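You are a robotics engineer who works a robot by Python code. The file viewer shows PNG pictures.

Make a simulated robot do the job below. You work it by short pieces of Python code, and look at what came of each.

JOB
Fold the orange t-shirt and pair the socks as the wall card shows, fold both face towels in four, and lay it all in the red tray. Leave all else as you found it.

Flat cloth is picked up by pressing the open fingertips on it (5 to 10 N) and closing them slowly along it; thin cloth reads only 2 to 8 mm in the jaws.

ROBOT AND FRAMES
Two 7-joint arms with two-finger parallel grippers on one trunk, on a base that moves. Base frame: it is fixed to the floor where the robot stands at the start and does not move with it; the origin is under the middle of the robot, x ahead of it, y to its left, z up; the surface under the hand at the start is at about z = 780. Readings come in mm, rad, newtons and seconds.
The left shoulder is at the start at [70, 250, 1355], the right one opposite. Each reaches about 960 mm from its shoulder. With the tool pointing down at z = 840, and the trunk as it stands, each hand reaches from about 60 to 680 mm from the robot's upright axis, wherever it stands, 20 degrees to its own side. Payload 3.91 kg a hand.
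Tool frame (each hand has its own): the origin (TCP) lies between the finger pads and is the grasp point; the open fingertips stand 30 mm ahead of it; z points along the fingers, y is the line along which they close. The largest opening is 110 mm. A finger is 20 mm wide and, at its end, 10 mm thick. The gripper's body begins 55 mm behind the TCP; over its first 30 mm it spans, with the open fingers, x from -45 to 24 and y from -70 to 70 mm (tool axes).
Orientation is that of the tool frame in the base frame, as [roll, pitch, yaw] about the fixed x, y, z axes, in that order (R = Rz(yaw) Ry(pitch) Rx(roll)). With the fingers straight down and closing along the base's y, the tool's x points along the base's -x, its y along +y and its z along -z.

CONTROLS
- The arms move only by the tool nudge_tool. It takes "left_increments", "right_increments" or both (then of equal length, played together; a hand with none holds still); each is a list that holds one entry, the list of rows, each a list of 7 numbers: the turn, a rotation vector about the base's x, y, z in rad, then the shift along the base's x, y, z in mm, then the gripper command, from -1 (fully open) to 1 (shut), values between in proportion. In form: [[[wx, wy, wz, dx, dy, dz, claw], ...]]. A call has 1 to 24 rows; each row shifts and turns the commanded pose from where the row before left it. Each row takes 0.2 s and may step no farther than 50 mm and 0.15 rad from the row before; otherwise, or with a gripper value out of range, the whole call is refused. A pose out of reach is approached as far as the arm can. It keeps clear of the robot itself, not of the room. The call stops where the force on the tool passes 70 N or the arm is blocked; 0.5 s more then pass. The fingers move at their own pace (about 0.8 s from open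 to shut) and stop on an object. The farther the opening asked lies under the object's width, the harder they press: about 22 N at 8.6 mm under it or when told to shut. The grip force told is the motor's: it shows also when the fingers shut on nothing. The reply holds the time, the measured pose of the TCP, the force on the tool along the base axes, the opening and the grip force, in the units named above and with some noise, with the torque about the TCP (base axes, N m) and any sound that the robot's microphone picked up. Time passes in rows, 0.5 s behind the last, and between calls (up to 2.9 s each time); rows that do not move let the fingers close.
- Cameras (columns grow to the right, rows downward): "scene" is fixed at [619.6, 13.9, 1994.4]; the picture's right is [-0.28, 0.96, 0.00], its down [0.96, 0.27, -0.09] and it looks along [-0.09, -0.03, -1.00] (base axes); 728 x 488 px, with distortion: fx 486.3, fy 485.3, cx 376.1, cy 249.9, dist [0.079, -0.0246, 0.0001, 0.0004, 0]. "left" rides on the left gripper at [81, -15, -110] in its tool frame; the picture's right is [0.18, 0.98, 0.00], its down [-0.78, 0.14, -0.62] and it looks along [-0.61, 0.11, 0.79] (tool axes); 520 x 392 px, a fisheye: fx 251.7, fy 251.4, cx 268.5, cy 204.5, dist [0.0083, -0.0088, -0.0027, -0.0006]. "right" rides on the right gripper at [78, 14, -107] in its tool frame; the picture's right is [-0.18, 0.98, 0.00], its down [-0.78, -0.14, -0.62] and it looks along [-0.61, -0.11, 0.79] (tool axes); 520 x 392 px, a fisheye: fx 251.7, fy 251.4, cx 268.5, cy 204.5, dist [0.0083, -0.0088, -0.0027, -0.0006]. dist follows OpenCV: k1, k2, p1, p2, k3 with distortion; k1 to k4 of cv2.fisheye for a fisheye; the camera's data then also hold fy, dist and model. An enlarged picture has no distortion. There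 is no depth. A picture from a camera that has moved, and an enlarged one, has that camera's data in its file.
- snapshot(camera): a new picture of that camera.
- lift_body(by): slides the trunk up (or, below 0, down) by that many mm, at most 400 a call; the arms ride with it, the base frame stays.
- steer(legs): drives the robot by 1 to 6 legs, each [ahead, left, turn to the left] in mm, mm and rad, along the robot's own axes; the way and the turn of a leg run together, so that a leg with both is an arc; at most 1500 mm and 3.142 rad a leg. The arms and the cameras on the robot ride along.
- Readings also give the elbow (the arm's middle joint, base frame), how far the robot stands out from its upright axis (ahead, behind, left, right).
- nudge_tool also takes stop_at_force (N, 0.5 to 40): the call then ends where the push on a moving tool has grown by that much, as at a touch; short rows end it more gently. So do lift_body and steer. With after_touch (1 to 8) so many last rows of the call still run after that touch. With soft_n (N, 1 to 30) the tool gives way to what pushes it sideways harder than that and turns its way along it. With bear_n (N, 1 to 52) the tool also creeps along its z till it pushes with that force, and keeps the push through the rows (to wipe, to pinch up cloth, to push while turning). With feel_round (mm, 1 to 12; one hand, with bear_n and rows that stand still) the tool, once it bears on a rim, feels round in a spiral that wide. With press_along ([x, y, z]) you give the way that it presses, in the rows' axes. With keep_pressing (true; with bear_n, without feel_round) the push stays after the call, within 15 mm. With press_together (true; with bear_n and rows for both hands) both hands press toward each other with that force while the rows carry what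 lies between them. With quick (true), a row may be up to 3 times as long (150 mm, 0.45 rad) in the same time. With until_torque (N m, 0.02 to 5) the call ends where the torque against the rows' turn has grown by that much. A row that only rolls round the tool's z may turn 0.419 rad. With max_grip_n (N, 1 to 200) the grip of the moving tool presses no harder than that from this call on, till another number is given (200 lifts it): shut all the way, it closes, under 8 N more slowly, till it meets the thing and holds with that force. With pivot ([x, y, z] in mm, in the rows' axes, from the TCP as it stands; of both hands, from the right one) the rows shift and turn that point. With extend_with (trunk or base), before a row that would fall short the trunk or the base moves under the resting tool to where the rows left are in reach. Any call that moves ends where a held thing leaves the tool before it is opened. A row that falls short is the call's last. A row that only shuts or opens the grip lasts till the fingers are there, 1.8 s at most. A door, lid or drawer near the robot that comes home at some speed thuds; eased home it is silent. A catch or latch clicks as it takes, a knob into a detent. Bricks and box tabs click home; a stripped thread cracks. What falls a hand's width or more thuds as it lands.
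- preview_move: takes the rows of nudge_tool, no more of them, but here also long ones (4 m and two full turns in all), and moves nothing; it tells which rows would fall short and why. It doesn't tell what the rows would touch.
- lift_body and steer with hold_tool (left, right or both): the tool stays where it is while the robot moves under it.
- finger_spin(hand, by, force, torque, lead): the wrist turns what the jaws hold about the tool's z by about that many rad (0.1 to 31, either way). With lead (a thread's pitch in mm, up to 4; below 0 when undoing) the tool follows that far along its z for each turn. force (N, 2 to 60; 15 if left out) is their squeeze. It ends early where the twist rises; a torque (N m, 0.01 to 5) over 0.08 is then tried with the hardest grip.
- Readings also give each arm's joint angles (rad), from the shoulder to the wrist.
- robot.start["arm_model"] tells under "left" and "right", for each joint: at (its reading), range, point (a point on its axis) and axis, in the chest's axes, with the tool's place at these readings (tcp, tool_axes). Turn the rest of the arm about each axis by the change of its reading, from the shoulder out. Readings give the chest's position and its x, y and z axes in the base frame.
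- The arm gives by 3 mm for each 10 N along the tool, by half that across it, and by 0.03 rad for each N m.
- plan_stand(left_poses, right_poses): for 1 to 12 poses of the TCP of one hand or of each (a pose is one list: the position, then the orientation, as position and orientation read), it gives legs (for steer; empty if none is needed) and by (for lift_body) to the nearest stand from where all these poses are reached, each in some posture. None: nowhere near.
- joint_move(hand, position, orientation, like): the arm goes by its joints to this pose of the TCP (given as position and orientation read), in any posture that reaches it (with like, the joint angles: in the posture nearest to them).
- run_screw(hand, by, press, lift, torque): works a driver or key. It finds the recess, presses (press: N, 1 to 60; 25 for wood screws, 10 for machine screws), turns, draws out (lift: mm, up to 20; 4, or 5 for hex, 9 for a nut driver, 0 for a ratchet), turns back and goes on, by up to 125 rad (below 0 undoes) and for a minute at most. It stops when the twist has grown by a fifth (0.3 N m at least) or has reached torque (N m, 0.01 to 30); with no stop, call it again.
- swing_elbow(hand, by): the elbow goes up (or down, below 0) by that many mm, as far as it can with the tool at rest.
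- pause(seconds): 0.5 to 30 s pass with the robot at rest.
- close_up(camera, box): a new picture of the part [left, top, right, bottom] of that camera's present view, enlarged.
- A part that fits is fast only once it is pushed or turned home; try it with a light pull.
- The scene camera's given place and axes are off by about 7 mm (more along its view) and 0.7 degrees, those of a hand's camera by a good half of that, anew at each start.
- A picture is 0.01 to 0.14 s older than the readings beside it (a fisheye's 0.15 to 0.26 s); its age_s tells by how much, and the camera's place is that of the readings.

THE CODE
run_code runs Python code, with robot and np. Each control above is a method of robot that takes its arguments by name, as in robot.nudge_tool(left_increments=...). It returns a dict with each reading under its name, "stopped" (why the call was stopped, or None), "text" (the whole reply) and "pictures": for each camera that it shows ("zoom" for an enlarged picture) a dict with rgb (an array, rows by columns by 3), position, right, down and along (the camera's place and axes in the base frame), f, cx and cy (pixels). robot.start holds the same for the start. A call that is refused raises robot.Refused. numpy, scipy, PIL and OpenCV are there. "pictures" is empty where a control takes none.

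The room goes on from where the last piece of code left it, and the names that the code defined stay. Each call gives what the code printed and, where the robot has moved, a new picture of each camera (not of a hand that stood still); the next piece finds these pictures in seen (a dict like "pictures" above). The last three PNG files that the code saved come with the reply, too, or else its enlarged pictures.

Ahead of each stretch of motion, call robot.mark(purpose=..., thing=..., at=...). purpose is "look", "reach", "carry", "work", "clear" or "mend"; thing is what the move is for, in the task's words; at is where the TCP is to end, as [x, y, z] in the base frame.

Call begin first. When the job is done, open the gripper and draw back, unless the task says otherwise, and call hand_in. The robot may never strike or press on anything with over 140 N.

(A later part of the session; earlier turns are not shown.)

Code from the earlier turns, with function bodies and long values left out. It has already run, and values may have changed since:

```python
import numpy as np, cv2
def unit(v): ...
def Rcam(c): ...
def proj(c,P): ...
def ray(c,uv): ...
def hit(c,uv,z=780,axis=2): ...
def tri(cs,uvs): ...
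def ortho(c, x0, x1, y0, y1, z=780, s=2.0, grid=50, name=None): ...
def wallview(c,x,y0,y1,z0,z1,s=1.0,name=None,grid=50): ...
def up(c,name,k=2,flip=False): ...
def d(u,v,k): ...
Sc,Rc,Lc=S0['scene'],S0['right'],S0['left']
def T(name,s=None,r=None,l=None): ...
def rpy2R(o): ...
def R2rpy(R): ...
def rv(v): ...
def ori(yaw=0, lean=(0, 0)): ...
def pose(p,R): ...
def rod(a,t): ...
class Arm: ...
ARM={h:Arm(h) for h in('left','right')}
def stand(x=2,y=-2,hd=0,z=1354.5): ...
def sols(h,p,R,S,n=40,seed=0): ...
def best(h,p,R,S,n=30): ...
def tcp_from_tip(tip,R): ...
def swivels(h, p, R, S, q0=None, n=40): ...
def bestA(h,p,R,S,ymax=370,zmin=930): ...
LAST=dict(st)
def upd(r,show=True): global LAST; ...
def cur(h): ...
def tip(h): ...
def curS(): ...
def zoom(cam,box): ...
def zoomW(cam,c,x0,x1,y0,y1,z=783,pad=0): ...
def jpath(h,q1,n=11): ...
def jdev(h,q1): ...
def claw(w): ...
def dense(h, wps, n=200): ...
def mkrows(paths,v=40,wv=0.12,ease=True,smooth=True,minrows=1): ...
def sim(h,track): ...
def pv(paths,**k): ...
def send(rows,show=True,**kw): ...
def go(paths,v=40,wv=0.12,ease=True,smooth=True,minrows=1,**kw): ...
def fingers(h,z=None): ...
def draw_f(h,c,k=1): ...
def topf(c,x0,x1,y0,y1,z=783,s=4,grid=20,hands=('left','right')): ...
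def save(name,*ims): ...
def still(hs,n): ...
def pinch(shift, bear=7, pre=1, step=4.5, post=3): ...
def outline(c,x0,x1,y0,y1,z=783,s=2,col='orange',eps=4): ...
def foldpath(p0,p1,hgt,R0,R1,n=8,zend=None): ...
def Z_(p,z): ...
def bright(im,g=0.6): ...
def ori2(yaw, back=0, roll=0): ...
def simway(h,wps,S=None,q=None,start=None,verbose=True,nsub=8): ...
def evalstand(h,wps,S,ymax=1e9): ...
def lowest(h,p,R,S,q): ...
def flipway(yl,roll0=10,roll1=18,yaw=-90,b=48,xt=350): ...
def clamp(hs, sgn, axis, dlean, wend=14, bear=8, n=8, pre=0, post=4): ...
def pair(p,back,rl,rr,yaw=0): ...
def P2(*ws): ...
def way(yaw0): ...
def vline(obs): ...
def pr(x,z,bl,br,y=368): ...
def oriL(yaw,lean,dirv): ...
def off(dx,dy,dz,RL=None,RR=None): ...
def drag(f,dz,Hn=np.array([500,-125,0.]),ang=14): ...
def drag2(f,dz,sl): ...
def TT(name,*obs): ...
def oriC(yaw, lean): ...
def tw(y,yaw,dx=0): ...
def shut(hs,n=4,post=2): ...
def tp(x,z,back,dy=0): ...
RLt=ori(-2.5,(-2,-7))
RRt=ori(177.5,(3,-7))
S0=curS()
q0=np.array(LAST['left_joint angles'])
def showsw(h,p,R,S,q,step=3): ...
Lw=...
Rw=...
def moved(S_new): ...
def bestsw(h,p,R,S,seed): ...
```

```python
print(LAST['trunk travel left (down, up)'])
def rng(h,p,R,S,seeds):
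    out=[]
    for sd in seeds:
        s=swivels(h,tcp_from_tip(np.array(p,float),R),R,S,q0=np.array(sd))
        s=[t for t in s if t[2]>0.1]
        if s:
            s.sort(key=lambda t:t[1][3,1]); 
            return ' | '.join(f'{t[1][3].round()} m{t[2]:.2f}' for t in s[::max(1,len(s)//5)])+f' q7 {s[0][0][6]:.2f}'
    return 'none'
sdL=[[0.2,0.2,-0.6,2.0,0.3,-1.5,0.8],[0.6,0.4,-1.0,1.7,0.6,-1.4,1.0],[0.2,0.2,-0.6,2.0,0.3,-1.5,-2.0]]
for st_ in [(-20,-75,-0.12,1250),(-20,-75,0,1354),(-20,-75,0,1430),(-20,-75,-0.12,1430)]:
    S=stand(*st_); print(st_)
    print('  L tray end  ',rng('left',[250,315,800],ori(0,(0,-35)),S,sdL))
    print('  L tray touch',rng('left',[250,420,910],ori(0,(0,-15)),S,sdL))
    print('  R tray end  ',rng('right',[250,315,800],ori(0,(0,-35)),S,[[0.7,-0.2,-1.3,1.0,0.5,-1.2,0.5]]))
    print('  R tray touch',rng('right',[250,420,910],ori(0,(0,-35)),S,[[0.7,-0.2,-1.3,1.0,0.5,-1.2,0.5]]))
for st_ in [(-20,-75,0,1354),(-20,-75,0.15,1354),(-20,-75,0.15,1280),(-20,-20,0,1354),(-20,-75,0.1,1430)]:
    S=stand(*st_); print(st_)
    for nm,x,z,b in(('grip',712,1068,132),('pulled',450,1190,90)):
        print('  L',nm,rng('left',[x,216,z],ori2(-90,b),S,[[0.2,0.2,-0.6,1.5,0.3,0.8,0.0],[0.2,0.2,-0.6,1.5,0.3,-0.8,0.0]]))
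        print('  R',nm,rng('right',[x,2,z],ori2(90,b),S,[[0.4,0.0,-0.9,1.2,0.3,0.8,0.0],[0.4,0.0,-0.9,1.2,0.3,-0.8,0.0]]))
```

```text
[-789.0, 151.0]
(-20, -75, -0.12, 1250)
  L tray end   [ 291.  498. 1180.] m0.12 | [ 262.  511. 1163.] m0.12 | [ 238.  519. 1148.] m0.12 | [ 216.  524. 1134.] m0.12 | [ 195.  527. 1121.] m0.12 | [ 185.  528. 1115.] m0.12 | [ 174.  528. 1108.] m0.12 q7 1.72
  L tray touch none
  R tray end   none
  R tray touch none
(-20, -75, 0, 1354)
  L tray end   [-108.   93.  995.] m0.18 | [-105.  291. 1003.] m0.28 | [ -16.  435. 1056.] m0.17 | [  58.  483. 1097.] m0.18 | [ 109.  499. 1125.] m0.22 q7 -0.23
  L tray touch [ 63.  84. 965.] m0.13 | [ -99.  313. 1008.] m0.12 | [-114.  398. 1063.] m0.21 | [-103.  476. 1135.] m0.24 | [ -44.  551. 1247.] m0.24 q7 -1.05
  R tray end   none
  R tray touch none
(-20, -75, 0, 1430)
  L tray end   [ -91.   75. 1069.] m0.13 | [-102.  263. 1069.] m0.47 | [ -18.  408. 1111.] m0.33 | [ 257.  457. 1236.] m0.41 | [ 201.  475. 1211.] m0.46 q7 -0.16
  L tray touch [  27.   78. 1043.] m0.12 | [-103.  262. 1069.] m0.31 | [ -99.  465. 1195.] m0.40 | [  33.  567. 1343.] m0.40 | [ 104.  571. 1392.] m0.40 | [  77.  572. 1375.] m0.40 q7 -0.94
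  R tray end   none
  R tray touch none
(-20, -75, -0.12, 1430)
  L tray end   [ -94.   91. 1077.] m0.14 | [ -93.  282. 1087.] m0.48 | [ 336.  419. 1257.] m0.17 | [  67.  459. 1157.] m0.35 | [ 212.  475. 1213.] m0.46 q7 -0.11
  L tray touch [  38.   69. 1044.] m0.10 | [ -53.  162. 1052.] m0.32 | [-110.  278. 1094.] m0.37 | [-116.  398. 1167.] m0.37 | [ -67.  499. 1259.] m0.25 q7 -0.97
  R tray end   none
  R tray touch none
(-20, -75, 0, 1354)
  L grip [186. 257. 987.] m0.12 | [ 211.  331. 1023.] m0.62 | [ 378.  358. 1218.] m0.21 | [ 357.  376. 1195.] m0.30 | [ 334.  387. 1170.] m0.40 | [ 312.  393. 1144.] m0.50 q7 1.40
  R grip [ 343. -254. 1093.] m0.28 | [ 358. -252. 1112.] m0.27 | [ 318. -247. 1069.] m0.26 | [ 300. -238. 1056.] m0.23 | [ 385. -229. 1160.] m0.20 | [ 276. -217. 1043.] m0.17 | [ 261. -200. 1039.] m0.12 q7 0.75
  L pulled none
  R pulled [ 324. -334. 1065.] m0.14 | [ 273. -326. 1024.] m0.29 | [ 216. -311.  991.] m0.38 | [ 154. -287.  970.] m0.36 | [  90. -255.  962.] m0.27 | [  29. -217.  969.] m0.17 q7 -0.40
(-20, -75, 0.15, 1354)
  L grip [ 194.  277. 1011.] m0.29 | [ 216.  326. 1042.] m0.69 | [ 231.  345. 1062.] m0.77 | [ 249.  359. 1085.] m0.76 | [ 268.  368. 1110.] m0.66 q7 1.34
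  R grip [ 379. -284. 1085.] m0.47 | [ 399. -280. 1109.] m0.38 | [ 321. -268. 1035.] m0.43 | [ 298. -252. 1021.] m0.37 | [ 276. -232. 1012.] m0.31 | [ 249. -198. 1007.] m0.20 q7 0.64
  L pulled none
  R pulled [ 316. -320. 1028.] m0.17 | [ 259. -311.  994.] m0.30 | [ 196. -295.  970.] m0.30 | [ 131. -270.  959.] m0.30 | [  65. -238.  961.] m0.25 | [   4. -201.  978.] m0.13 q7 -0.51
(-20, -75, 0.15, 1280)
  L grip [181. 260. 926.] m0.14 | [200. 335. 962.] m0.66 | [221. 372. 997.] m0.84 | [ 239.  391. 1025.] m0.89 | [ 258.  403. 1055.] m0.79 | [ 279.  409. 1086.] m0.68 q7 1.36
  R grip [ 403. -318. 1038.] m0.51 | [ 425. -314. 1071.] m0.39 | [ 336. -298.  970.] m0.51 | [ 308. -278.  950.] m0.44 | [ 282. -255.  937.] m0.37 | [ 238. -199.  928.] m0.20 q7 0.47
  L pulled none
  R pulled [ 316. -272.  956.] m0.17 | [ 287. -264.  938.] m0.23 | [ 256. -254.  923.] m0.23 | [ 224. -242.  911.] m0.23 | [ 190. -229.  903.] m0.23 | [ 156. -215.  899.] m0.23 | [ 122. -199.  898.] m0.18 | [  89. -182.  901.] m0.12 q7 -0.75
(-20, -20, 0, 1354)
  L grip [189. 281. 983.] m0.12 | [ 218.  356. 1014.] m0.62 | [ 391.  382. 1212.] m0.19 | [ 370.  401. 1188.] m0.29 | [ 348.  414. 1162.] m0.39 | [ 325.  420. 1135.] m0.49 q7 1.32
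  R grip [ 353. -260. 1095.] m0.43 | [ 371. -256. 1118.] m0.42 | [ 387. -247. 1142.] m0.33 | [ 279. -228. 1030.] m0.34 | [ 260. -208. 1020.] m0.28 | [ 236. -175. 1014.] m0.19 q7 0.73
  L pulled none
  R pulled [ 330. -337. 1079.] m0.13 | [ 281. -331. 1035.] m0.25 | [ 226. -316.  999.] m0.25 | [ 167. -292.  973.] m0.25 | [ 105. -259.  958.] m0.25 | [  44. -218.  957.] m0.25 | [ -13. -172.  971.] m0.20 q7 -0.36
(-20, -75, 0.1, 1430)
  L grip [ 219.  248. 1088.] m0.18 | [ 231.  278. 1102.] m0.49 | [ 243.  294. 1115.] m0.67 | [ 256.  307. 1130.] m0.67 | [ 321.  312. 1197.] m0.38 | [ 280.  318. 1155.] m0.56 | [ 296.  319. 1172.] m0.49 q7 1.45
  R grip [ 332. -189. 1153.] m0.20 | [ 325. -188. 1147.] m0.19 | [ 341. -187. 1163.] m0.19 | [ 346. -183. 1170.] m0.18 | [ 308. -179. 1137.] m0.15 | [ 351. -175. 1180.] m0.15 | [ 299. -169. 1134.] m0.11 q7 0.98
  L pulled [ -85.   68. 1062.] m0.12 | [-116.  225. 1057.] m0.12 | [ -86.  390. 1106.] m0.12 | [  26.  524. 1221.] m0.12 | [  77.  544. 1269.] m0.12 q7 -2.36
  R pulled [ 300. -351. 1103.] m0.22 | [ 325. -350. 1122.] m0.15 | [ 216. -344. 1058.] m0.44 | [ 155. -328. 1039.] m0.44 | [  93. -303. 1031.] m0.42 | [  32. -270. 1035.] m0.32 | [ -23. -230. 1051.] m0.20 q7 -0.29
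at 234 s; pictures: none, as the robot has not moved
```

```python
def simhold(h,q,p,R,Sa,Sb,n=8):
    pt=tcp_from_tip(np.array(p,float),R)
    for t in np.linspace(0,1,n+1)[1:]:
        c,C=stand(*(np.array(Sa)*(1-t)+np.array(Sb)*t)); q,e,pts=ARM[h].ik(C.T@(pt-c),C.T@R,q)
    return q,pts@C.T+c,e
def simswing(h,q,p,R,S,by):
    c,C=S; z0=(ARM[h].fk(q)[2]@C.T+c)[3,2]
    s=[t for t in swivels(h,tcp_from_tip(np.array(p,float),R),R,S,q0=q) if t[2]>0.05]
    sg=1 if h=='left' else -1
    zl=min(s,key=lambda t:t[1][3,2])
    s=[t for t in s if sg*(t[0][2]-zl[0][2])*(-sg)>=0]
    t=min(s,key=lambda t:abs(t[1][3,2]-z0-by)); return t
S_a=(-20,-75,0.01,1354)
for S_b in [(-20,-75,-0.12,1260),(-20,-75,-0.1,1230)]:
  for by in (110,170):
    Sm=(S_b[0],S_b[1],S_b[2],1354); S=stand(*S_b); print(S_b,by)
    pl,Rl_=moved(stand(*Sm))['left']; ql=np.array(LAST['left_joint angles'])
    ql,Pl,e=simhold('left',ql,pl,Rl_,Sm,S_b); t=simswing('left',ql,pl,Rl_,S,by); print('  start',pl.round(),Pl[3].round(),'->',t[1][3].round(),round(t[2],2))
    o=simway('left',[([449,-303,830],RLt)]+Lw,S=S,q=t[0],start=(pl,Rl_))
  qr,Pr,e=simhold('right',np.array(LAST['right_joint angles']),tip('right'),cur('right')[1],S_a,S_b)
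  o=simway('right',[([596,-311,831],RRt)]+Rw,S=S,q=qr)
```

```text
(-20, -75, -0.12, 1260) 110
  start [ 400. -156.  846.] [193. 174. 877.] -> [362. 217. 983.] 0.23
  left tip [ 449. -303.  830.] elb [298.   3. 969.] ymax 188 wr [ 441. -330. 1048.] m 0.04(j6) err 0 q [ 0.65 -0.31 -0.97  1.24  0.31 -1.94  1.11]
  left tip [ 449. -301.  783.] elb [289.   8. 960.] ymax 8 wr [ 441. -328. 1001.] m 0.08(j6) err 0 q [ 0.62 -0.3  -1.    1.16  0.29 -1.83  1.1 ]
  left tip [ 449. -288.  783.] elb [296. -12. 976.] ymax 5 wr [ 441. -352.  993.] m 0.06(j2) err 0 q [ 0.67 -0.34 -1.04  1.04  0.26 -1.93  1.11]
  left tip [ 452. -190.  895.] elb [317. 132. 941.] ymax 132 wr [ 444. -171. 1114.] m 0.00(j6) err 0 q [ 0.61  0.02 -0.89  1.77  0.56 -2.01  1.16]
  left tip [457. -75. 805.] elb [203. 295. 902.] ymax 295 wr [450.  35. 995.] m 0.06(j6) err 0 q [ 0.25  0.39 -0.61  1.92  0.8  -1.45  0.82]
  left tip [459. -20. 800.] elb [260. 282. 923.] ymax 295 wr [ 451.  -20. 1020.] m 0.15(j6) err 0 q [ 0.42  0.38 -0.81  1.9   0.56 -1.86  0.98]
(-20, -75, -0.12, 1260) 170
  start [ 400. -156.  846.] [193. 174. 877.] -> [ 417.  207. 1052.] 0.32
  left tip [ 449. -303.  830.] elb [ 351.   27. 1004.] ymax 183 wr [ 441. -330. 1048.] m 0.14(j6) err 0 q [ 0.82 -0.22 -1.21  1.24  0.63 -1.84  1.3 ]
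  left tip [ 449. -301.  783.] elb [341.  29. 992.] ymax 29 wr [ 441. -328. 1001.] m 0.17(j6) err 0 q [ 0.78 -0.22 -1.24  1.16  0.61 -1.75  1.28]
  left tip [ 449. -288.  783.] elb [ 341.    4. 1006.] ymax 26 wr [ 441. -352.  993.] m 0.12(j2) err 0 q [ 0.82 -0.28 -1.29  1.04  0.6  -1.86  1.27]
  left tip [ 452. -190.  895.] elb [358. 162. 975.] ymax 162 wr [ 444. -171. 1114.] m 0.10(j6) err 0 q [ 0.75  0.12 -1.04  1.77  0.75 -1.9   1.31]
  left tip [457. -75. 805.] elb [246. 340. 941.] ymax 340 wr [450.  35. 995.] m 0.17(j6) err 0 q [ 0.39  0.54 -0.82  1.92  0.91 -1.3   0.96]
  left tip [459. -20. 800.] elb [300. 313. 961.] ymax 338 wr [ 451.  -20. 1020.] m 0.25(j6) err 0 q [ 0.56  0.49 -1.    1.9   0.71 -1.76  1.13]
  right tip [ 596. -311.  831.] elb [ 325. -558. 1142.] ymax -558 wr [ 607. -338. 1049.] m 0.36(j4) err 0 q [ 1.23  0.54 -1.58  1.35  1.45 -1.29 -2.42]
  right tip [ 596. -309.  783.] elb [ 325. -544. 1119.] ymax -544 wr [ 607. -336. 1001.] m 0.55(j7) err 0 q [ 1.17  0.51 -1.6   1.27  1.43 -1.23 -2.45]
  right tip [ 596. -296.  783.] elb [ 312. -553. 1106.] ymax -546 wr [ 607. -360.  993.] m 0.43(j7) err 0 q [ 1.11  0.54 -1.52  1.25  1.54 -1.16 -2.57]
  right tip [ 600. -198.  895.] elb [ 386. -465. 1179.] ymax -465 wr [ 611. -179. 1114.] m 0.50(j6) err 0 q [ 1.36  0.28 -1.64  1.33  1.4  -1.5  -2.14]
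  right tip [605. -85. 805.] elb [ 383. -230. 1131.] ymax -230 wr [616.  25. 995.] m 0.08(j2) err 0 q [ 1.23 -0.32 -1.88  0.63  1.25 -1.65 -2.17]
  right tip [607. -30. 800.] elb [ 392. -306. 1119.] ymax -240 wr [ 619.  -30. 1020.] m 0.11(j2) err 0 q [ 1.21 -0.12 -1.66  0.88  1.36 -1.34 -2.17]
(-20, -75, -0.1, 1230) 110
  start [ 402. -148.  846.] [199. 166. 850.] -> [362. 219. 958.] 0.16
  left tip [ 449. -303.  830.] elb [312.   5. 955.] ymax 188 wr [ 441. -330. 1048.] m 0.00(j6) err 0 q [ 0.71 -0.31 -1.01  1.26  0.39 -1.98  1.16]
  left tip [ 449. -301.  783.] elb [303.  11. 943.] ymax 11 wr [ 441. -328. 1001.] m 0.04(j6) err 0 q [ 0.68 -0.3  -1.04  1.19  0.37 -1.88  1.14]
  left tip [ 449. -288.  783.] elb [309.  -8. 959.] ymax 9 wr [ 441. -352.  993.] m 0.03(j6) err 0 q [ 0.72 -0.35 -1.09  1.08  0.35 -1.98  1.15]
  left tip [ 452. -190.  895.] elb [348. 142. 941.] ymax 142 wr [ 444. -171. 1114.] m 0.00(j6) err 0 q [ 0.73  0.04 -0.96  1.78  0.7  -2.01  1.26]
  left tip [457. -75. 805.] elb [231. 316. 893.] ymax 316 wr [450.  35. 995.] m 0.06(j6) err 0 q [ 0.36  0.45 -0.71  1.96  0.88 -1.44  0.93]
  left tip [459. -20. 800.] elb [289. 297. 919.] ymax 315 wr [ 451.  -20. 1020.] m 0.13(j6) err 0 q [ 0.54  0.42 -0.91  1.93  0.68 -1.87  1.08]
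(-20, -75, -0.1, 1230) 170
  start [ 402. -148.  846.] [199. 166. 850.] -> [ 416.  214. 1030.] 0.26
  left tip [ 449. -303.  830.] elb [352.  24. 982.] ymax 188 wr [ 441. -330. 1048.] m 0.08(j6) err 0 q [ 0.84 -0.25 -1.18  1.26  0.64 -1.9   1.3 ]
  left tip [ 449. -301.  783.] elb [342.  28. 969.] ymax 28 wr [ 441. -328. 1001.] m 0.12(j6) err 0 q [ 0.8  -0.24 -1.22  1.19  0.61 -1.81  1.28]
  left tip [ 449. -288.  783.] elb [343.   5. 984.] ymax 25 wr [ 441. -352.  993.] m 0.09(j6) err 0 q [ 0.84 -0.3  -1.26  1.08  0.6  -1.92  1.27]
  left tip [ 452. -190.  895.] elb [359. 151. 951.] ymax 151 wr [ 444. -171. 1114.] m 0.03(j6) err 0 q [ 0.77  0.07 -1.    1.78  0.76 -1.97  1.3 ]
  left tip [457. -75. 805.] elb [243. 329. 905.] ymax 329 wr [450.  35. 995.] m 0.09(j6) err 0 q [ 0.4   0.49 -0.77  1.96  0.91 -1.4   0.96]
  left tip [459. -20. 800.] elb [300. 306. 930.] ymax 327 wr [ 451.  -20. 1020.] m 0.17(j6) err 0 q [ 0.58  0.45 -0.96  1.93  0.73 -1.84  1.12]
  right tip [ 596. -311.  831.] elb [ 326. -567. 1121.] ymax -567 wr [ 607. -338. 1049.] m 0.30(j4) err 0 q [ 1.24  0.59 -1.53  1.41  1.45 -1.35 -2.39]
  right tip [ 596. -309.  783.] elb [ 326. -556. 1099.] ymax -556 wr [ 607. -336. 1001.] m 0.58(j7) err 0 q [ 1.18  0.56 -1.55  1.34  1.42 -1.28 -2.42]
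  right tip [ 596. -296.  783.] elb [ 312. -565. 1086.] ymax -557 wr [ 607. -360.  993.] m 0.48(j7) err 0 q [ 1.13  0.59 -1.48  1.33  1.54 -1.2  -2.52]
  right tip [ 600. -198.  895.] elb [ 390. -472. 1158.] ymax -472 wr [ 611. -179. 1114.] m 0.45(j6) err 0 q [ 1.38  0.32 -1.59  1.38  1.41 -1.56 -2.12]
  right tip [605. -85. 805.] elb [ 398. -249. 1117.] ymax -249 wr [616.  25. 995.] m 0.15(j2) err 0 q [ 1.28 -0.25 -1.83  0.76  1.26 -1.7  -2.11]
  right tip [607. -30. 800.] elb [ 401. -319. 1100.] ymax -259 wr [ 619.  -30. 1020.] m 0.18(j2) err 0 q [ 1.23 -0.07 -1.62  0.98  1.35 -1.4  -2.13]
at 234 s; pictures: none, as the robot has not moved
```

```python
S_b=(-20,-75,-0.12,1270); Sm=(-20,-75,-0.12,1354)
pl,Rl_=moved(stand(*Sm))['left']
for by in (130,160):
    t=simswing('left',np.array(LAST['left_joint angles']),pl,Rl_,stand(*Sm),by)
    ql,Pl,e=simhold('left',t[0],pl,Rl_,Sm,S_b); print(by,t[1][3].round(),Pl[3].round())
    o=simway('left',[([449,-303,830],RLt)]+Lw,S=stand(*S_b),q=ql,start=(pl,Rl_))
```

```text
130 [ 384.  212. 1100.] [ 405.  211. 1044.]
  left tip [ 449. -303.  830.] elb [ 339.   23. 1003.] ymax 186 wr [ 441. -330. 1048.] m 0.14(j6) err 0 q [ 0.78 -0.23 -1.17  1.22  0.56 -1.85  1.26]
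  left tip [ 449. -301.  783.] elb [329.  25. 992.] ymax 25 wr [ 441. -328. 1001.] m 0.17(j2) err 0 q [ 0.74 -0.23 -1.2   1.14  0.54 -1.75  1.24]
  left tip [ 449. -288.  783.] elb [3.300e+02 1.000e+00 1.007e+03] ymax 22 wr [ 441. -352.  993.] m 0.11(j2) err 0 q [ 0.78 -0.29 -1.24  1.02  0.53 -1.85  1.24]
  left tip [ 452. -190.  895.] elb [343. 155. 971.] ymax 155 wr [ 444. -171. 1114.] m 0.09(j6) err 0 q [ 0.69  0.09 -1.    1.76  0.68 -1.92  1.26]
  left tip [457. -75. 805.] elb [231. 329. 938.] ymax 329 wr [450.  35. 995.] m 0.15(j6) err 0 q [ 0.34  0.5  -0.77  1.9   0.87 -1.32  0.91]
  left tip [459. -20. 800.] elb [285. 305. 957.] ymax 327 wr [ 451.  -20. 1020.] m 0.24(j6) err 0 q [ 0.51  0.46 -0.95  1.88  0.66 -1.77  1.08]
160 [ 401.  203. 1122.] [ 422.  204. 1070.]
  left tip [ 449. -303.  830.] elb [ 357.   30. 1018.] ymax 182 wr [ 441. -330. 1048.] m 0.18(j6) err 0 q [ 0.84 -0.21 -1.25  1.22  0.67 -1.81  1.32]
  left tip [ 449. -301.  783.] elb [ 346.   30. 1006.] ymax 30 wr [ 441. -328. 1001.] m 0.19(j2) err 0 q [ 0.8  -0.21 -1.29  1.14  0.65 -1.71  1.3 ]
  left tip [ 449. -288.  783.] elb [ 345.    5. 1020.] ymax 27 wr [ 441. -352.  993.] m 0.12(j2) err 0 q [ 0.83 -0.28 -1.33  1.02  0.64 -1.82  1.29]
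  left tip [ 452. -190.  895.] elb [366. 170. 992.] ymax 170 wr [ 444. -171. 1114.] m 0.14(j6) err 0 q [ 0.77  0.14 -1.09  1.76  0.78 -1.85  1.34]
  left tip [457. -75. 805.] elb [256. 349. 962.] ymax 349 wr [450.  35. 995.] m 0.22(j6) err 0 q [ 0.43  0.57 -0.9   1.9   0.92 -1.23  0.98]
  left tip [459. -20. 800.] elb [308. 319. 981.] ymax 347 wr [ 451.  -20. 1020.] m 0.30(j6) err 0 q [ 0.6   0.51 -1.07  1.88  0.74 -1.7   1.16]
at 234 s; pictures: none, as the robot has not moved
```

```python
robot.mark(purpose='reach',thing='purple face towel (right corners, for the second fold)',at=[448,-307,860])
r=upd(robot.steer(legs=[[0,0,-0.135]],hold_tool='right'))
if not r['stopped']:
    r=upd(robot.swing_elbow(hand='left',by=150))
    r=upd(robot.lift_body(by=-84,hold_tool='both'))
```

```text
t 235.7 stopped None
  left p [ 386.  -155.3  871.4] tip [ 400.1 -157.1  845. ] o [2.67 0.14 1.72] F [-0.4, -0.2, 0.0] w 36.0 g 0.1 
     elb [170.1, 198.0, 965.0] q [ 0.19  0.15 -1.06  1.87 -0.19 -1.59 -0.22]
  right p [ 411.6 -318.4  876.6] tip [ 424.9 -318.6  849.7] o [-2.7  -0.12 -1.34] F [-0.7, -0.2, -0.5] w 36.0 g 0.0 
     elb [174.0, -639.1, 1150.1] q [ 0.75  0.85 -1.54  2.06  0.35 -1.18 -0.51]
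  base [-20.2, -75.7, -0.124] chest [-16.1, -75.1, 1353.4]
   ['stops so far: 1']
t 237.6 stopped None
  left p [ 385.9 -155.2  871.3] tip [ 399.9 -156.9  844.8] o [2.67 0.14 1.72] F [0.0, -0.3, -0.2] w 36.0 g 0.2 
     elb [394.9, 207.0, 1109.0] q [ 0.91  0.24 -1.82  1.87  0.35 -1.53  0.55]
  right p [ 411.6 -318.1  876.7] tip [ 424.9 -318.2  849.8] o [-2.7  -0.12 -1.34] F [-0.9, 0.0, -0.4] w 36.0 g 0.2 
     elb [174.0, -639.1, 1150.1] q [ 0.75  0.85 -1.54  2.06  0.35 -1.19 -0.51]
  base [-20.2, -75.7, -0.122] chest [-15.3, -75.0, 1352.9]
   ['stops so far: 1']
t 239.4 stopped None
  left p [ 386.  -155.2  872.1] tip [ 400.  -156.9  845.6] o [2.67 0.14 1.72] F [-0.3, -0.2, -0.3] w 36.0 g 0.1 
     elb [418.1, 206.0, 1058.1] q [ 1.01  0.25 -1.74  2.03  0.47 -1.68  0.55]
  right p [ 412.2 -318.3  877.2] tip [ 425.4 -318.5  850.3] o [-2.7  -0.12 -1.34] F [-0.9, -0.2, -0.5] w 36.0 g 0.0 
     elb [181.8, -654.0, 1099.1] q [ 0.86  0.9  -1.48  2.23  0.49 -1.33 -0.54]
  base [-20.2, -75.7, -0.124] chest [-15.5, -75.1, 1269.5]
   ['stops so far: 1']
at 239 s; pictures: scene, left
```

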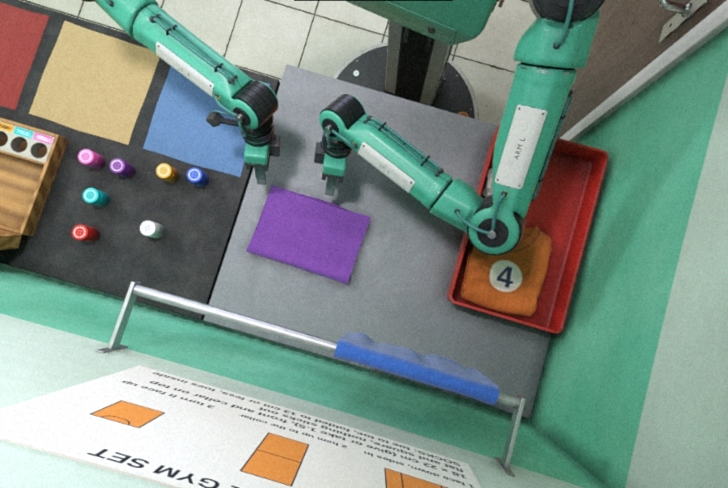

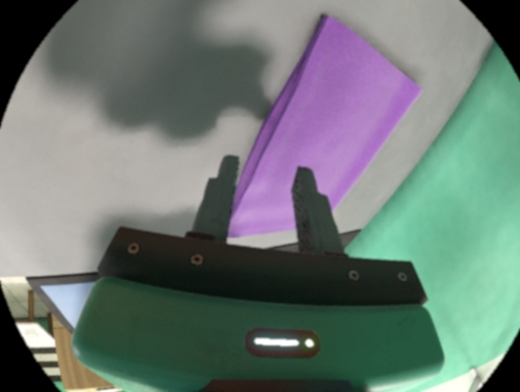

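```python
P={'left':[([420,-215,845],ori(-40,(-14,-2)),40),([449,-303,826],RLt,42)],
   'right':[([530,-318,850],ori(145,(-8,-4)),40),([596,-311,827],RRt,42)]}
robot.mark(purpose='reach',thing='purple face towel (right corners, for the second fold)',at=[448,-307,856])
if pv(P,v=32,wv=0.125):
    r=go(P,v=32,wv=0.125)
    zl=zoom('left',[170,60,370,260]); zr=zoom('right',[170,60,370,260])
    save('a.png',zl['rgb'],zr['rgb'])
    save('b.png',topf(zl,380,520,-370,-230,788),topf(zr,530,670,-380,-240,790))
    Z=zoomW('scene',Sc,400,680,-380,-20,783); ortho(Z,400,680,-380,-20,z=786,s=2.4,grid=20,name='top.png')
```

```text
rows 13
  sim left elb end [ 354.   29. 1012.] ymax 206.0 zmin 1006.0 margin 0.18 err 0.2 q [ 0.82 -0.21 -1.24  1.22  0.65 -1.81  1.31]
  sim right elb end [ 324. -556. 1140.] ymax -556.0 zmin 1099.0 margin 0.3 err 0.3 q [ 1.2   0.54 -1.56  1.34  1.43 -1.29 -2.42]
  preview: every row is in reach
t 242.6 stopped None
  left p [ 447.7 -306.9  854.9] tip [ 448.9 -303.   825.2] o [3.01 0.04 3.1 ] F [0.2, -0.3, -0.5] w 42.2 g 0.0 
     elb [353.0, 30.0, 1010.0] q [ 0.82 -0.21 -1.24  1.24  0.64 -1.82  1.32]
  right p [ 596.8 -314.1  856.2] tip [ 595.2 -310.3  826.5] o [-3.02  0.06 -0.04] F [-0.5, -0.2, 0.0] w 42.0 g 0.0 
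     elb [320.9, -559.0, 1140.1] q [ 1.19  0.55 -1.55  1.36  1.42 -1.29 -2.41]
  base [-20.2, -75.7, -0.124] chest [-14.5, -75.6, 1269.5]
   ["left joints allow a turn about the tool's z of: [4.538, -0.873]", "right joints allow a turn about the tool's z of: [5.411, -0.524]", 'stops so far: 1']
at 243 s; pictures: scene, right, left, a.png, b.png, top.png
```

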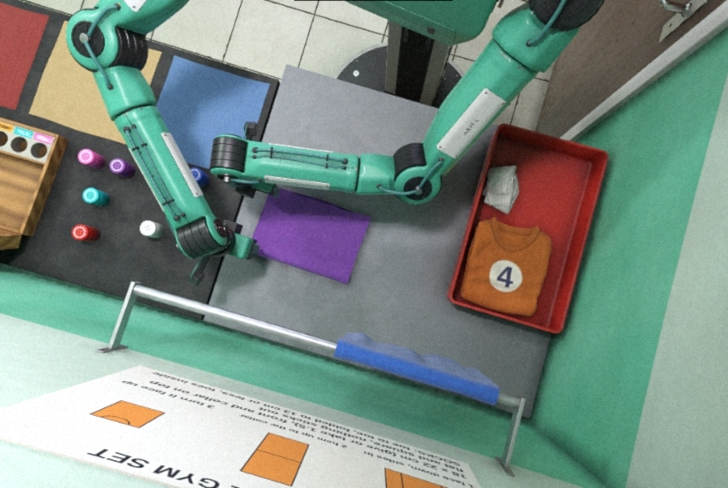

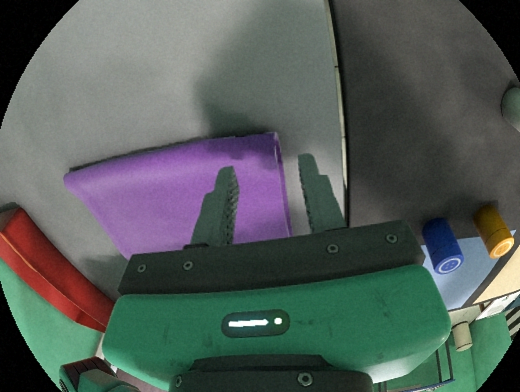

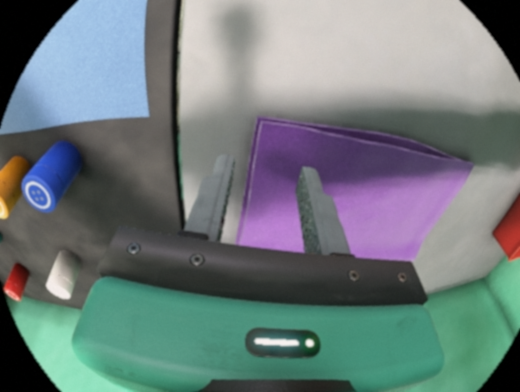

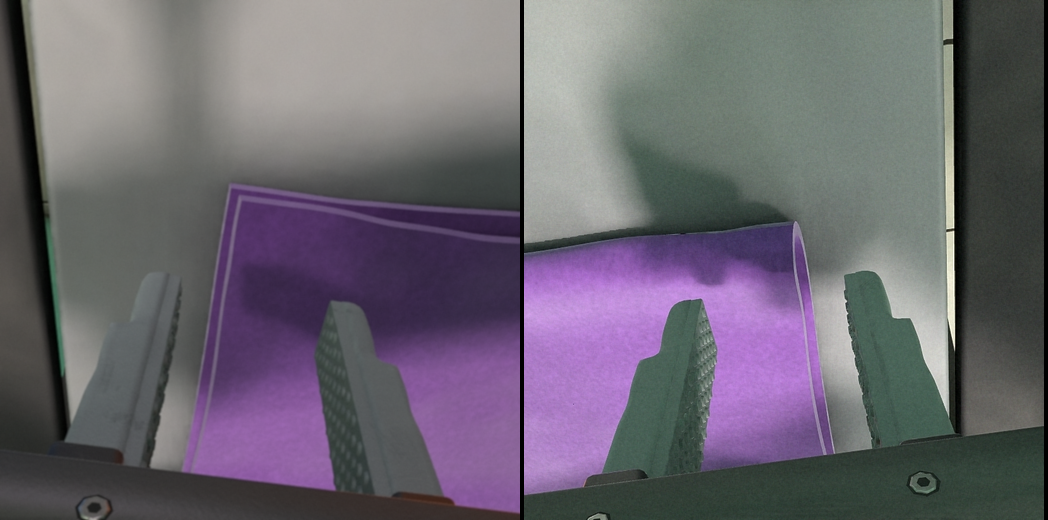

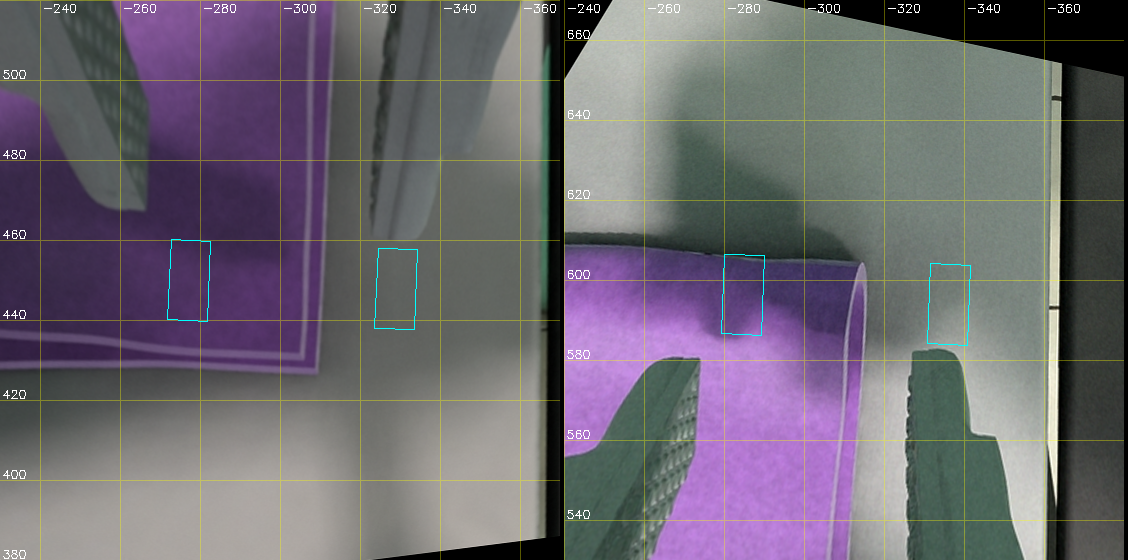

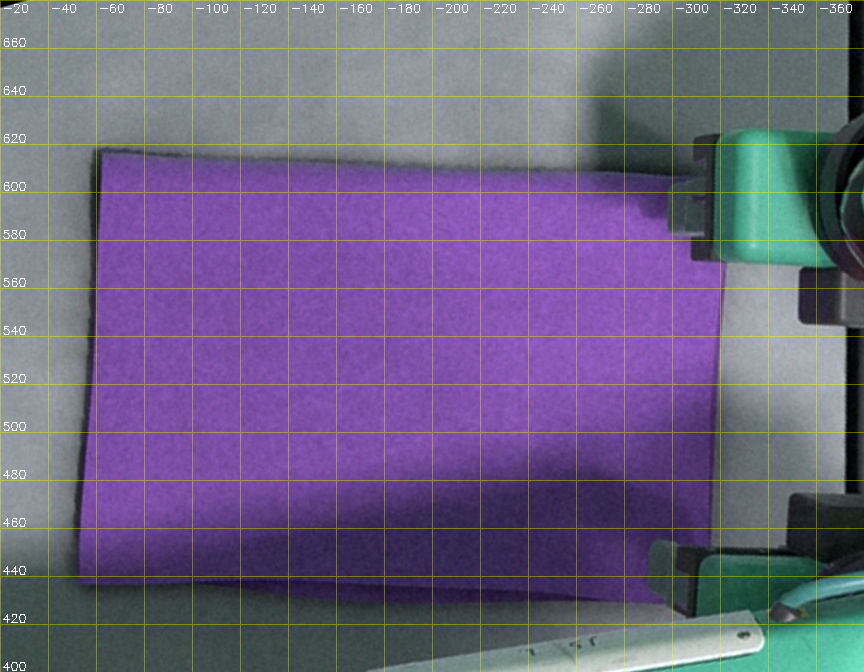

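```python
robot.mark(purpose='reach',thing='purple face towel (right corners, for the second fold)',at=[448,-303,814])
P={'left':[([449,-299,793],RLt,42)],'right':[([584,-304,794],RRt,42)]}
if pv(P,v=13):
    r=go(P,v=13,show=False)
    r=send(still(['left','right'],7),bear_n=8)
    zl=zoom('left',[180,90,360,250]); zr=zoom('right',[180,90,360,250]); save('a.png',bright(zl['rgb'],.8),bright(zr['rgb'],.8))
```

```text
rows 4
  sim left elb end [ 347.   32. 1002.] ymax 32.0 zmin 1002.0 margin 0.19 err 0.1 q [ 0.79 -0.2  -1.26  1.18  0.63 -1.75  1.3 ]
  sim right elb end [ 320. -552. 1123.] ymax -552.0 zmin 1123.0 margin 0.58 err 0.1 q [ 1.15  0.53 -1.57  1.33  1.39 -1.24 -2.41]
  preview: every row is in reach
t 245.6 stopped None
  left p [ 448.7 -301.7  812.8] tip [ 449.7 -298.3  783. ] o [3.03 0.03 3.1 ] F [0.0, -0.9, 6.7] w 42.2 g 0.2 
     elb [343.0, 36.1, 997.1] q [ 0.78 -0.2  -1.26  1.18  0.61 -1.73  1.29]
  right p [ 585.8 -307.1  815.7] tip [ 584.3 -303.4  786. ] o [-3.02  0.06 -0.04] F [-1.1, -1.0, 8.0] w 42.0 g 0.1 
     elb [318.1, -550.9, 1119.1] q [ 1.13  0.52 -1.56  1.33  1.37 -1.24 -2.4 ]
  base [-20.2, -75.7, -0.122] chest [-15.8, -75.3, 1269.5]
   ['left_mean force: [0.02, -0.29, 4.73]', 'right_mean force: [-0.11, -1.36, 5.08]', "left joints allow a turn about the tool's z of: [4.538, -0.873]", "right joints allow a turn about the tool's z of: [5.411, -0.524]", 'stops so far: 1']
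at 246 s; pictures: scene, right, left, a.png
```

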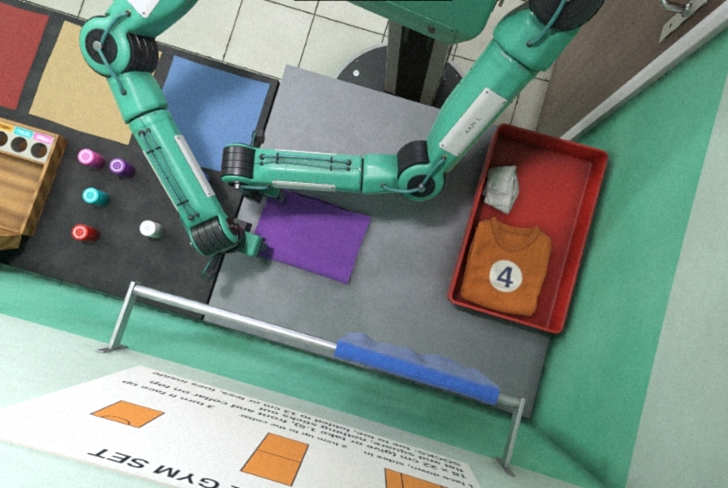

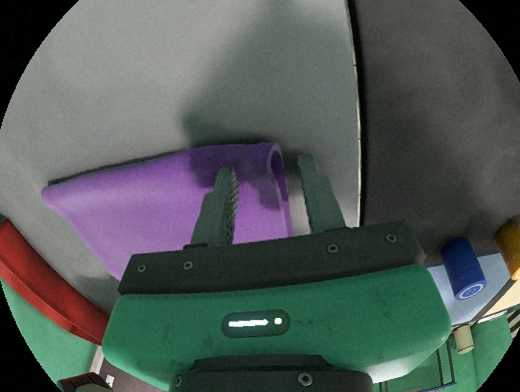

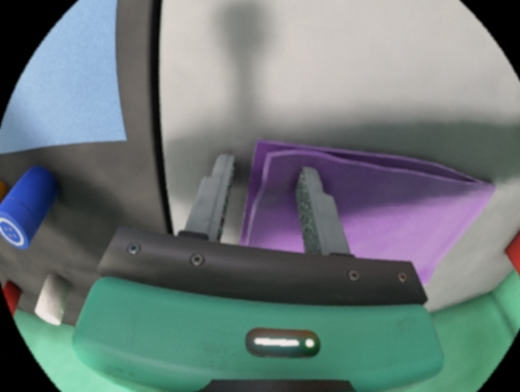

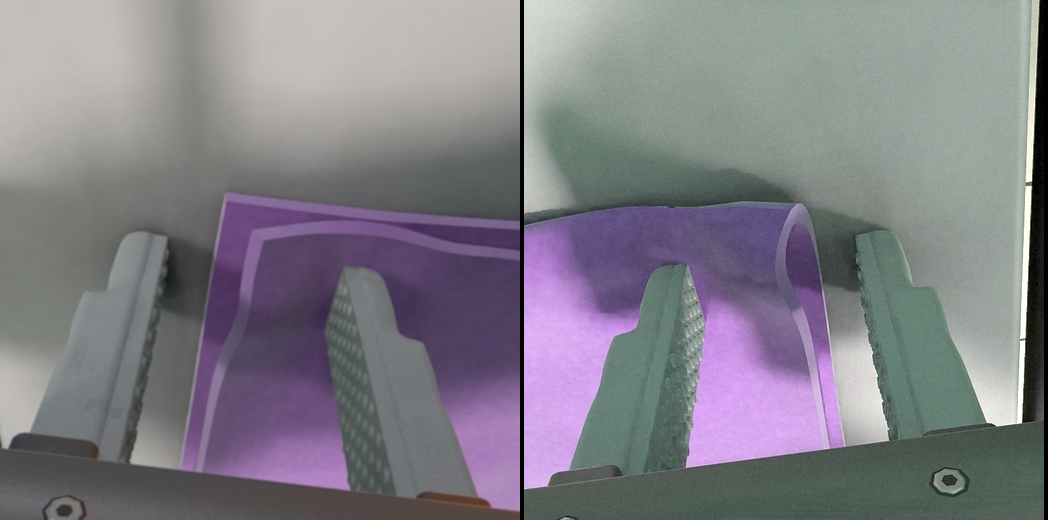

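```python
robot.mark(purpose='work',thing='purple face towel (pinch the right edge)',at=[449,-290,813])
r=clamp(['left','right'],{'left':1,'right':-1},[0.999,-0.04,0],9,wend=14,bear=8,n=7,post=4)
zl=zoom('left',[180,90,360,250]); zr=zoom('right',[180,90,360,250]); save('a.png',bright(zl['rgb'],.8),bright(zr['rgb'],.8))
Z=zoomW('scene',Sc,400,680,-380,-20,783); ortho(Z,400,680,-380,-20,z=786,s=2.4,grid=20,name='top.png')
```

```text
t 253.2 stopped None
  left p [ 449.  -292.2  812.1] tip [ 450.3 -284.2  783.2] o [2.87 0.03 3.09] F [-0.7, -0.9, 7.3] w 6.5 g 22.3 
     elb [344.0, 15.9, 1008.1] q [ 0.8  -0.25 -1.29  1.09  0.59 -1.83  1.28]
  right p [ 585.7 -298.   815.2] tip [ 584.3 -289.9  786.4] o [-2.87  0.06 -0.04] F [-2.6, -3.1, 7.5] w 8.3 g 8.5 
     elb [306.0, -557.9, 1106.0] q [ 1.08  0.55 -1.49  1.32  1.46 -1.17 -2.5 ]
  base [-20.2, -75.7, -0.124] chest [-16.1, -75.8, 1269.5]
   ['left_mean force: [-0.31, -1.0, 7.93]', 'right_mean force: [-2.41, -3.29, 7.33]', "left joints allow a turn about the tool's z of: [4.538, -0.524]", "right joints allow a turn about the tool's z of: [5.585, -0.349]", 'stops so far: 1']
at 253 s; pictures: scene, right, left, a.png, top.png
```

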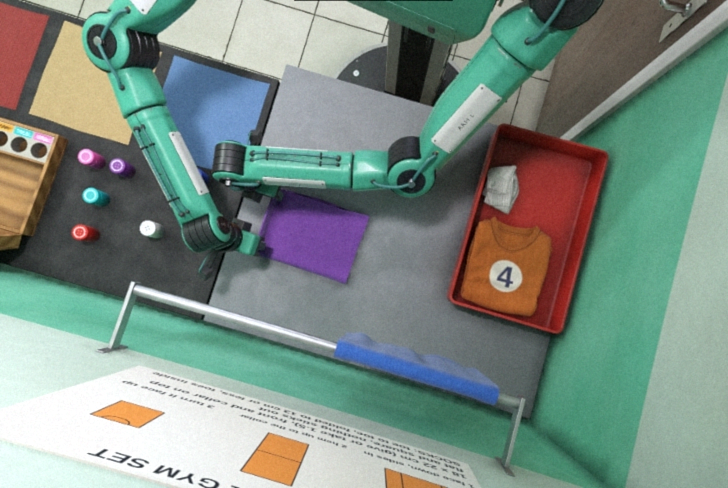

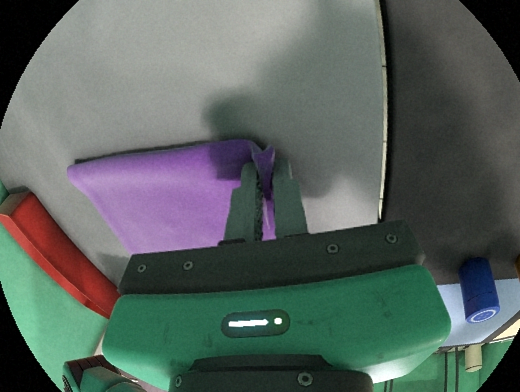

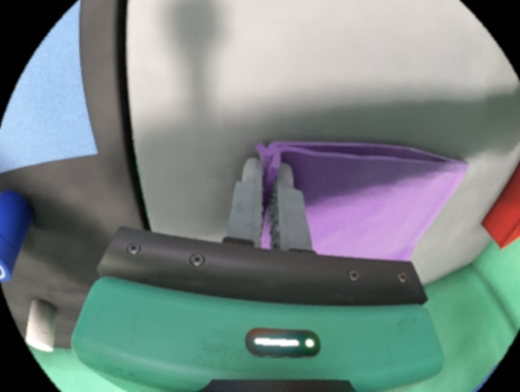

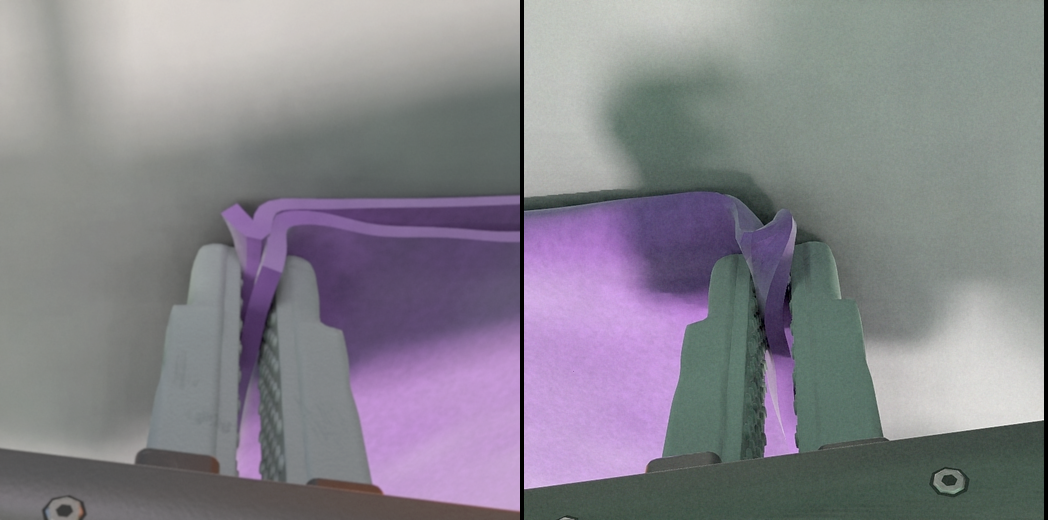

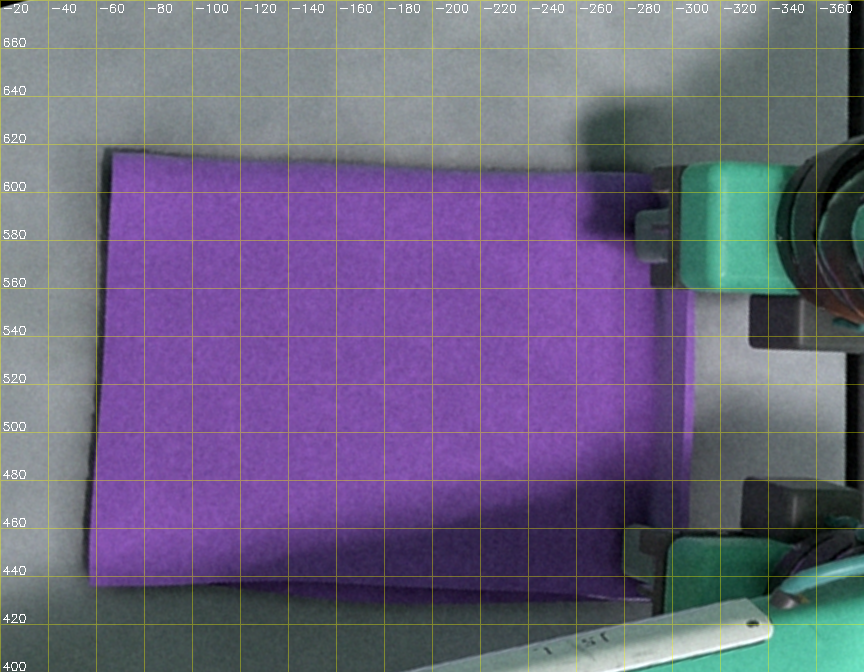

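```python
P={'left':foldpath(tip('left'),[458,-78,806],78,cur('left')[1],ori(-2.5,(-2,26))),
   'right':foldpath(tip('right'),[593,-85,808],78,cur('right')[1],ori(177.5,(3,25)))}
robot.mark(purpose='work',thing='purple face towel (second fold)',at=[457,-65,833])
if pv(P,v=22,wv=0.09):
    r=go(P,v=22,wv=0.09)
    zl=zoom('left',[160,70,380,250]); zr=zoom('right',[160,70,380,250]); save('a.png',bright(zl['rgb'],.8),bright(zr['rgb'],.8))
    Z=zoomW('scene',Sc,400,660,-260,0,783); ortho(Z,400,660,-260,0,z=792,s=3,grid=20,name='top.png')
```

```text
rows 14
  sim left elb end [260. 332. 954.] ymax 332.0 zmin 954.0 margin 0.14 err 0.0 q [ 0.43  0.53 -0.88  1.9   0.86 -1.33  1.01]
  sim right elb end [ 389. -267. 1132.] ymax -267.0 zmin 1105.0 margin 0.18 err 0.1 q [ 1.22 -0.23 -1.8   0.79  1.21 -1.63 -2.11]
  preview: every row is in reach
t 257.2 stopped None
  left p [457.5 -64.3 830. ] tip [458.4 -77.4 803.1] o [-2.69  0.05  3.12] F [1.2, -0.6, 0.5] w 6.0 g 22.0 
     elb [270.9, 342.1, 964.1] q [ 0.47  0.56 -0.94  1.91  0.88 -1.3   1.06]
  right p [594.9 -70.5 831. ] tip [593.4 -83.2 803.9] o [ 2.7   0.03 -0.05] F [-0.6, 0.9, 0.2] w 7.7 g 7.0 
     elb [390.0, -269.7, 1130.0] q [ 1.21 -0.22 -1.79  0.82  1.2  -1.63 -2.09]
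  base [-20.2, -75.7, -0.122] chest [-14.6, -72.3, 1268.8]
   ["left joints allow a turn about the tool's z of: [5.236, -2.618]", "right joints allow a turn about the tool's z of: [5.236, -0.873]", 'stops so far: 1']
at 257 s; pictures: scene, right, left, a.png, top.png
```

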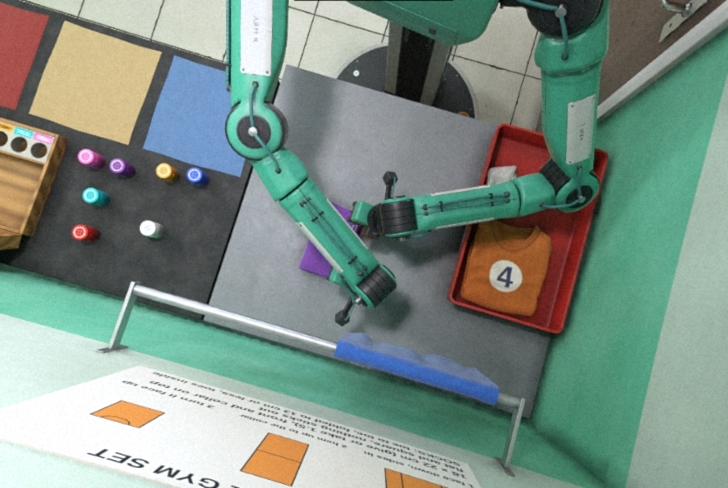

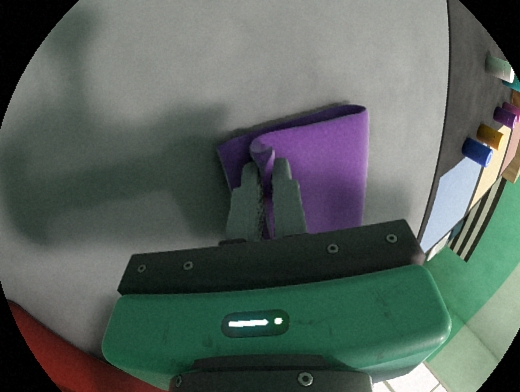

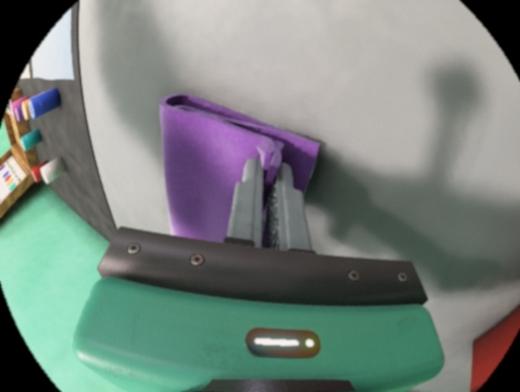

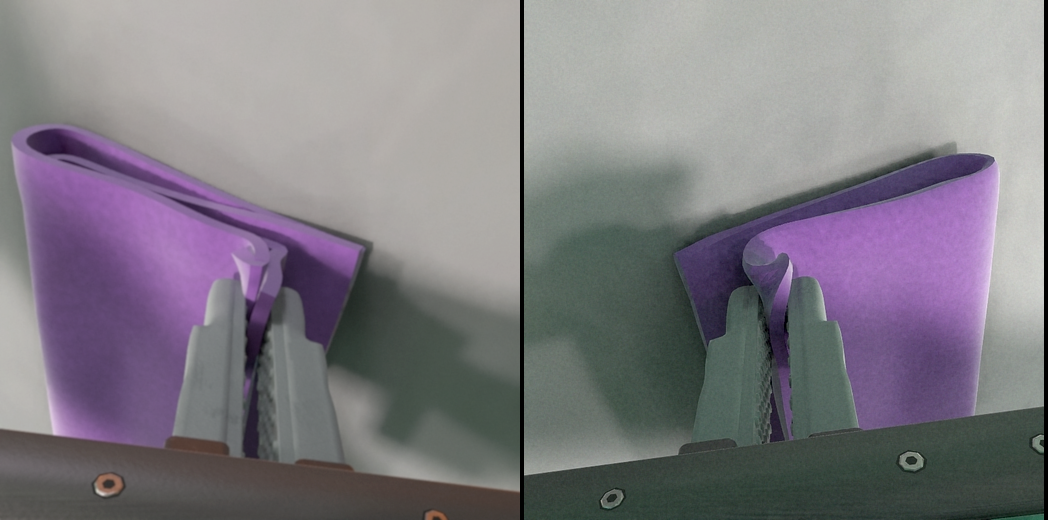

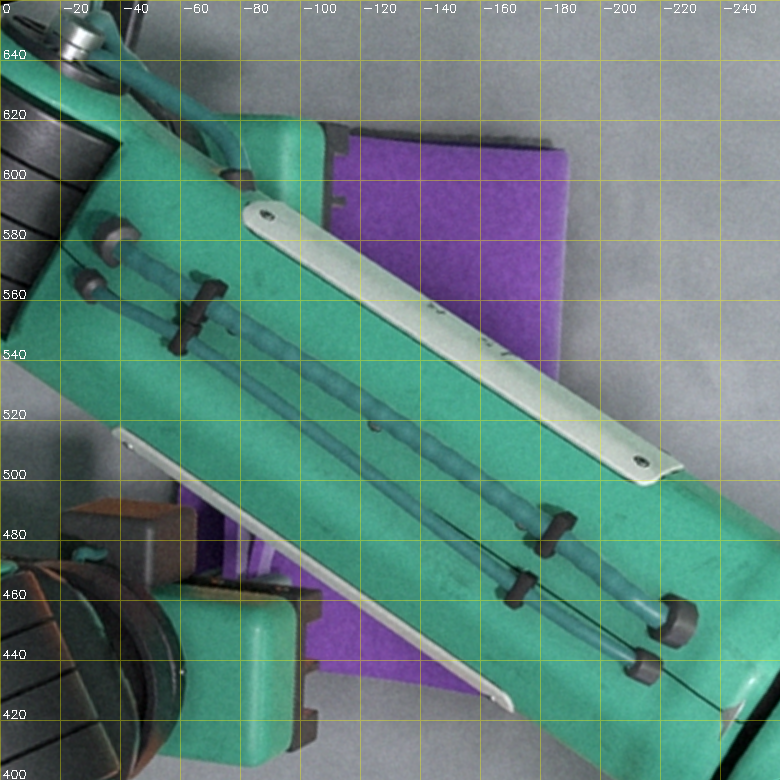

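```python
print(hit(zl,(363,245),785),hit(zl,(15,140),795),hit(zl,(262,292),815))
print(hit(zr,(151,254),789),hit(zr,(473,162),797))
```

```text
[[436.92390527 -51.57978776 785.        ]] [[ 435.79693099 -181.2144551   795.        ]] [[446.63902548 -70.4795307  815.        ]]
[[614.73738478 -60.39757071 789.        ]] [[ 605.28731001 -175.36197115  797.        ]]
at 257 s; pictures: none, as the robot has not moved
```

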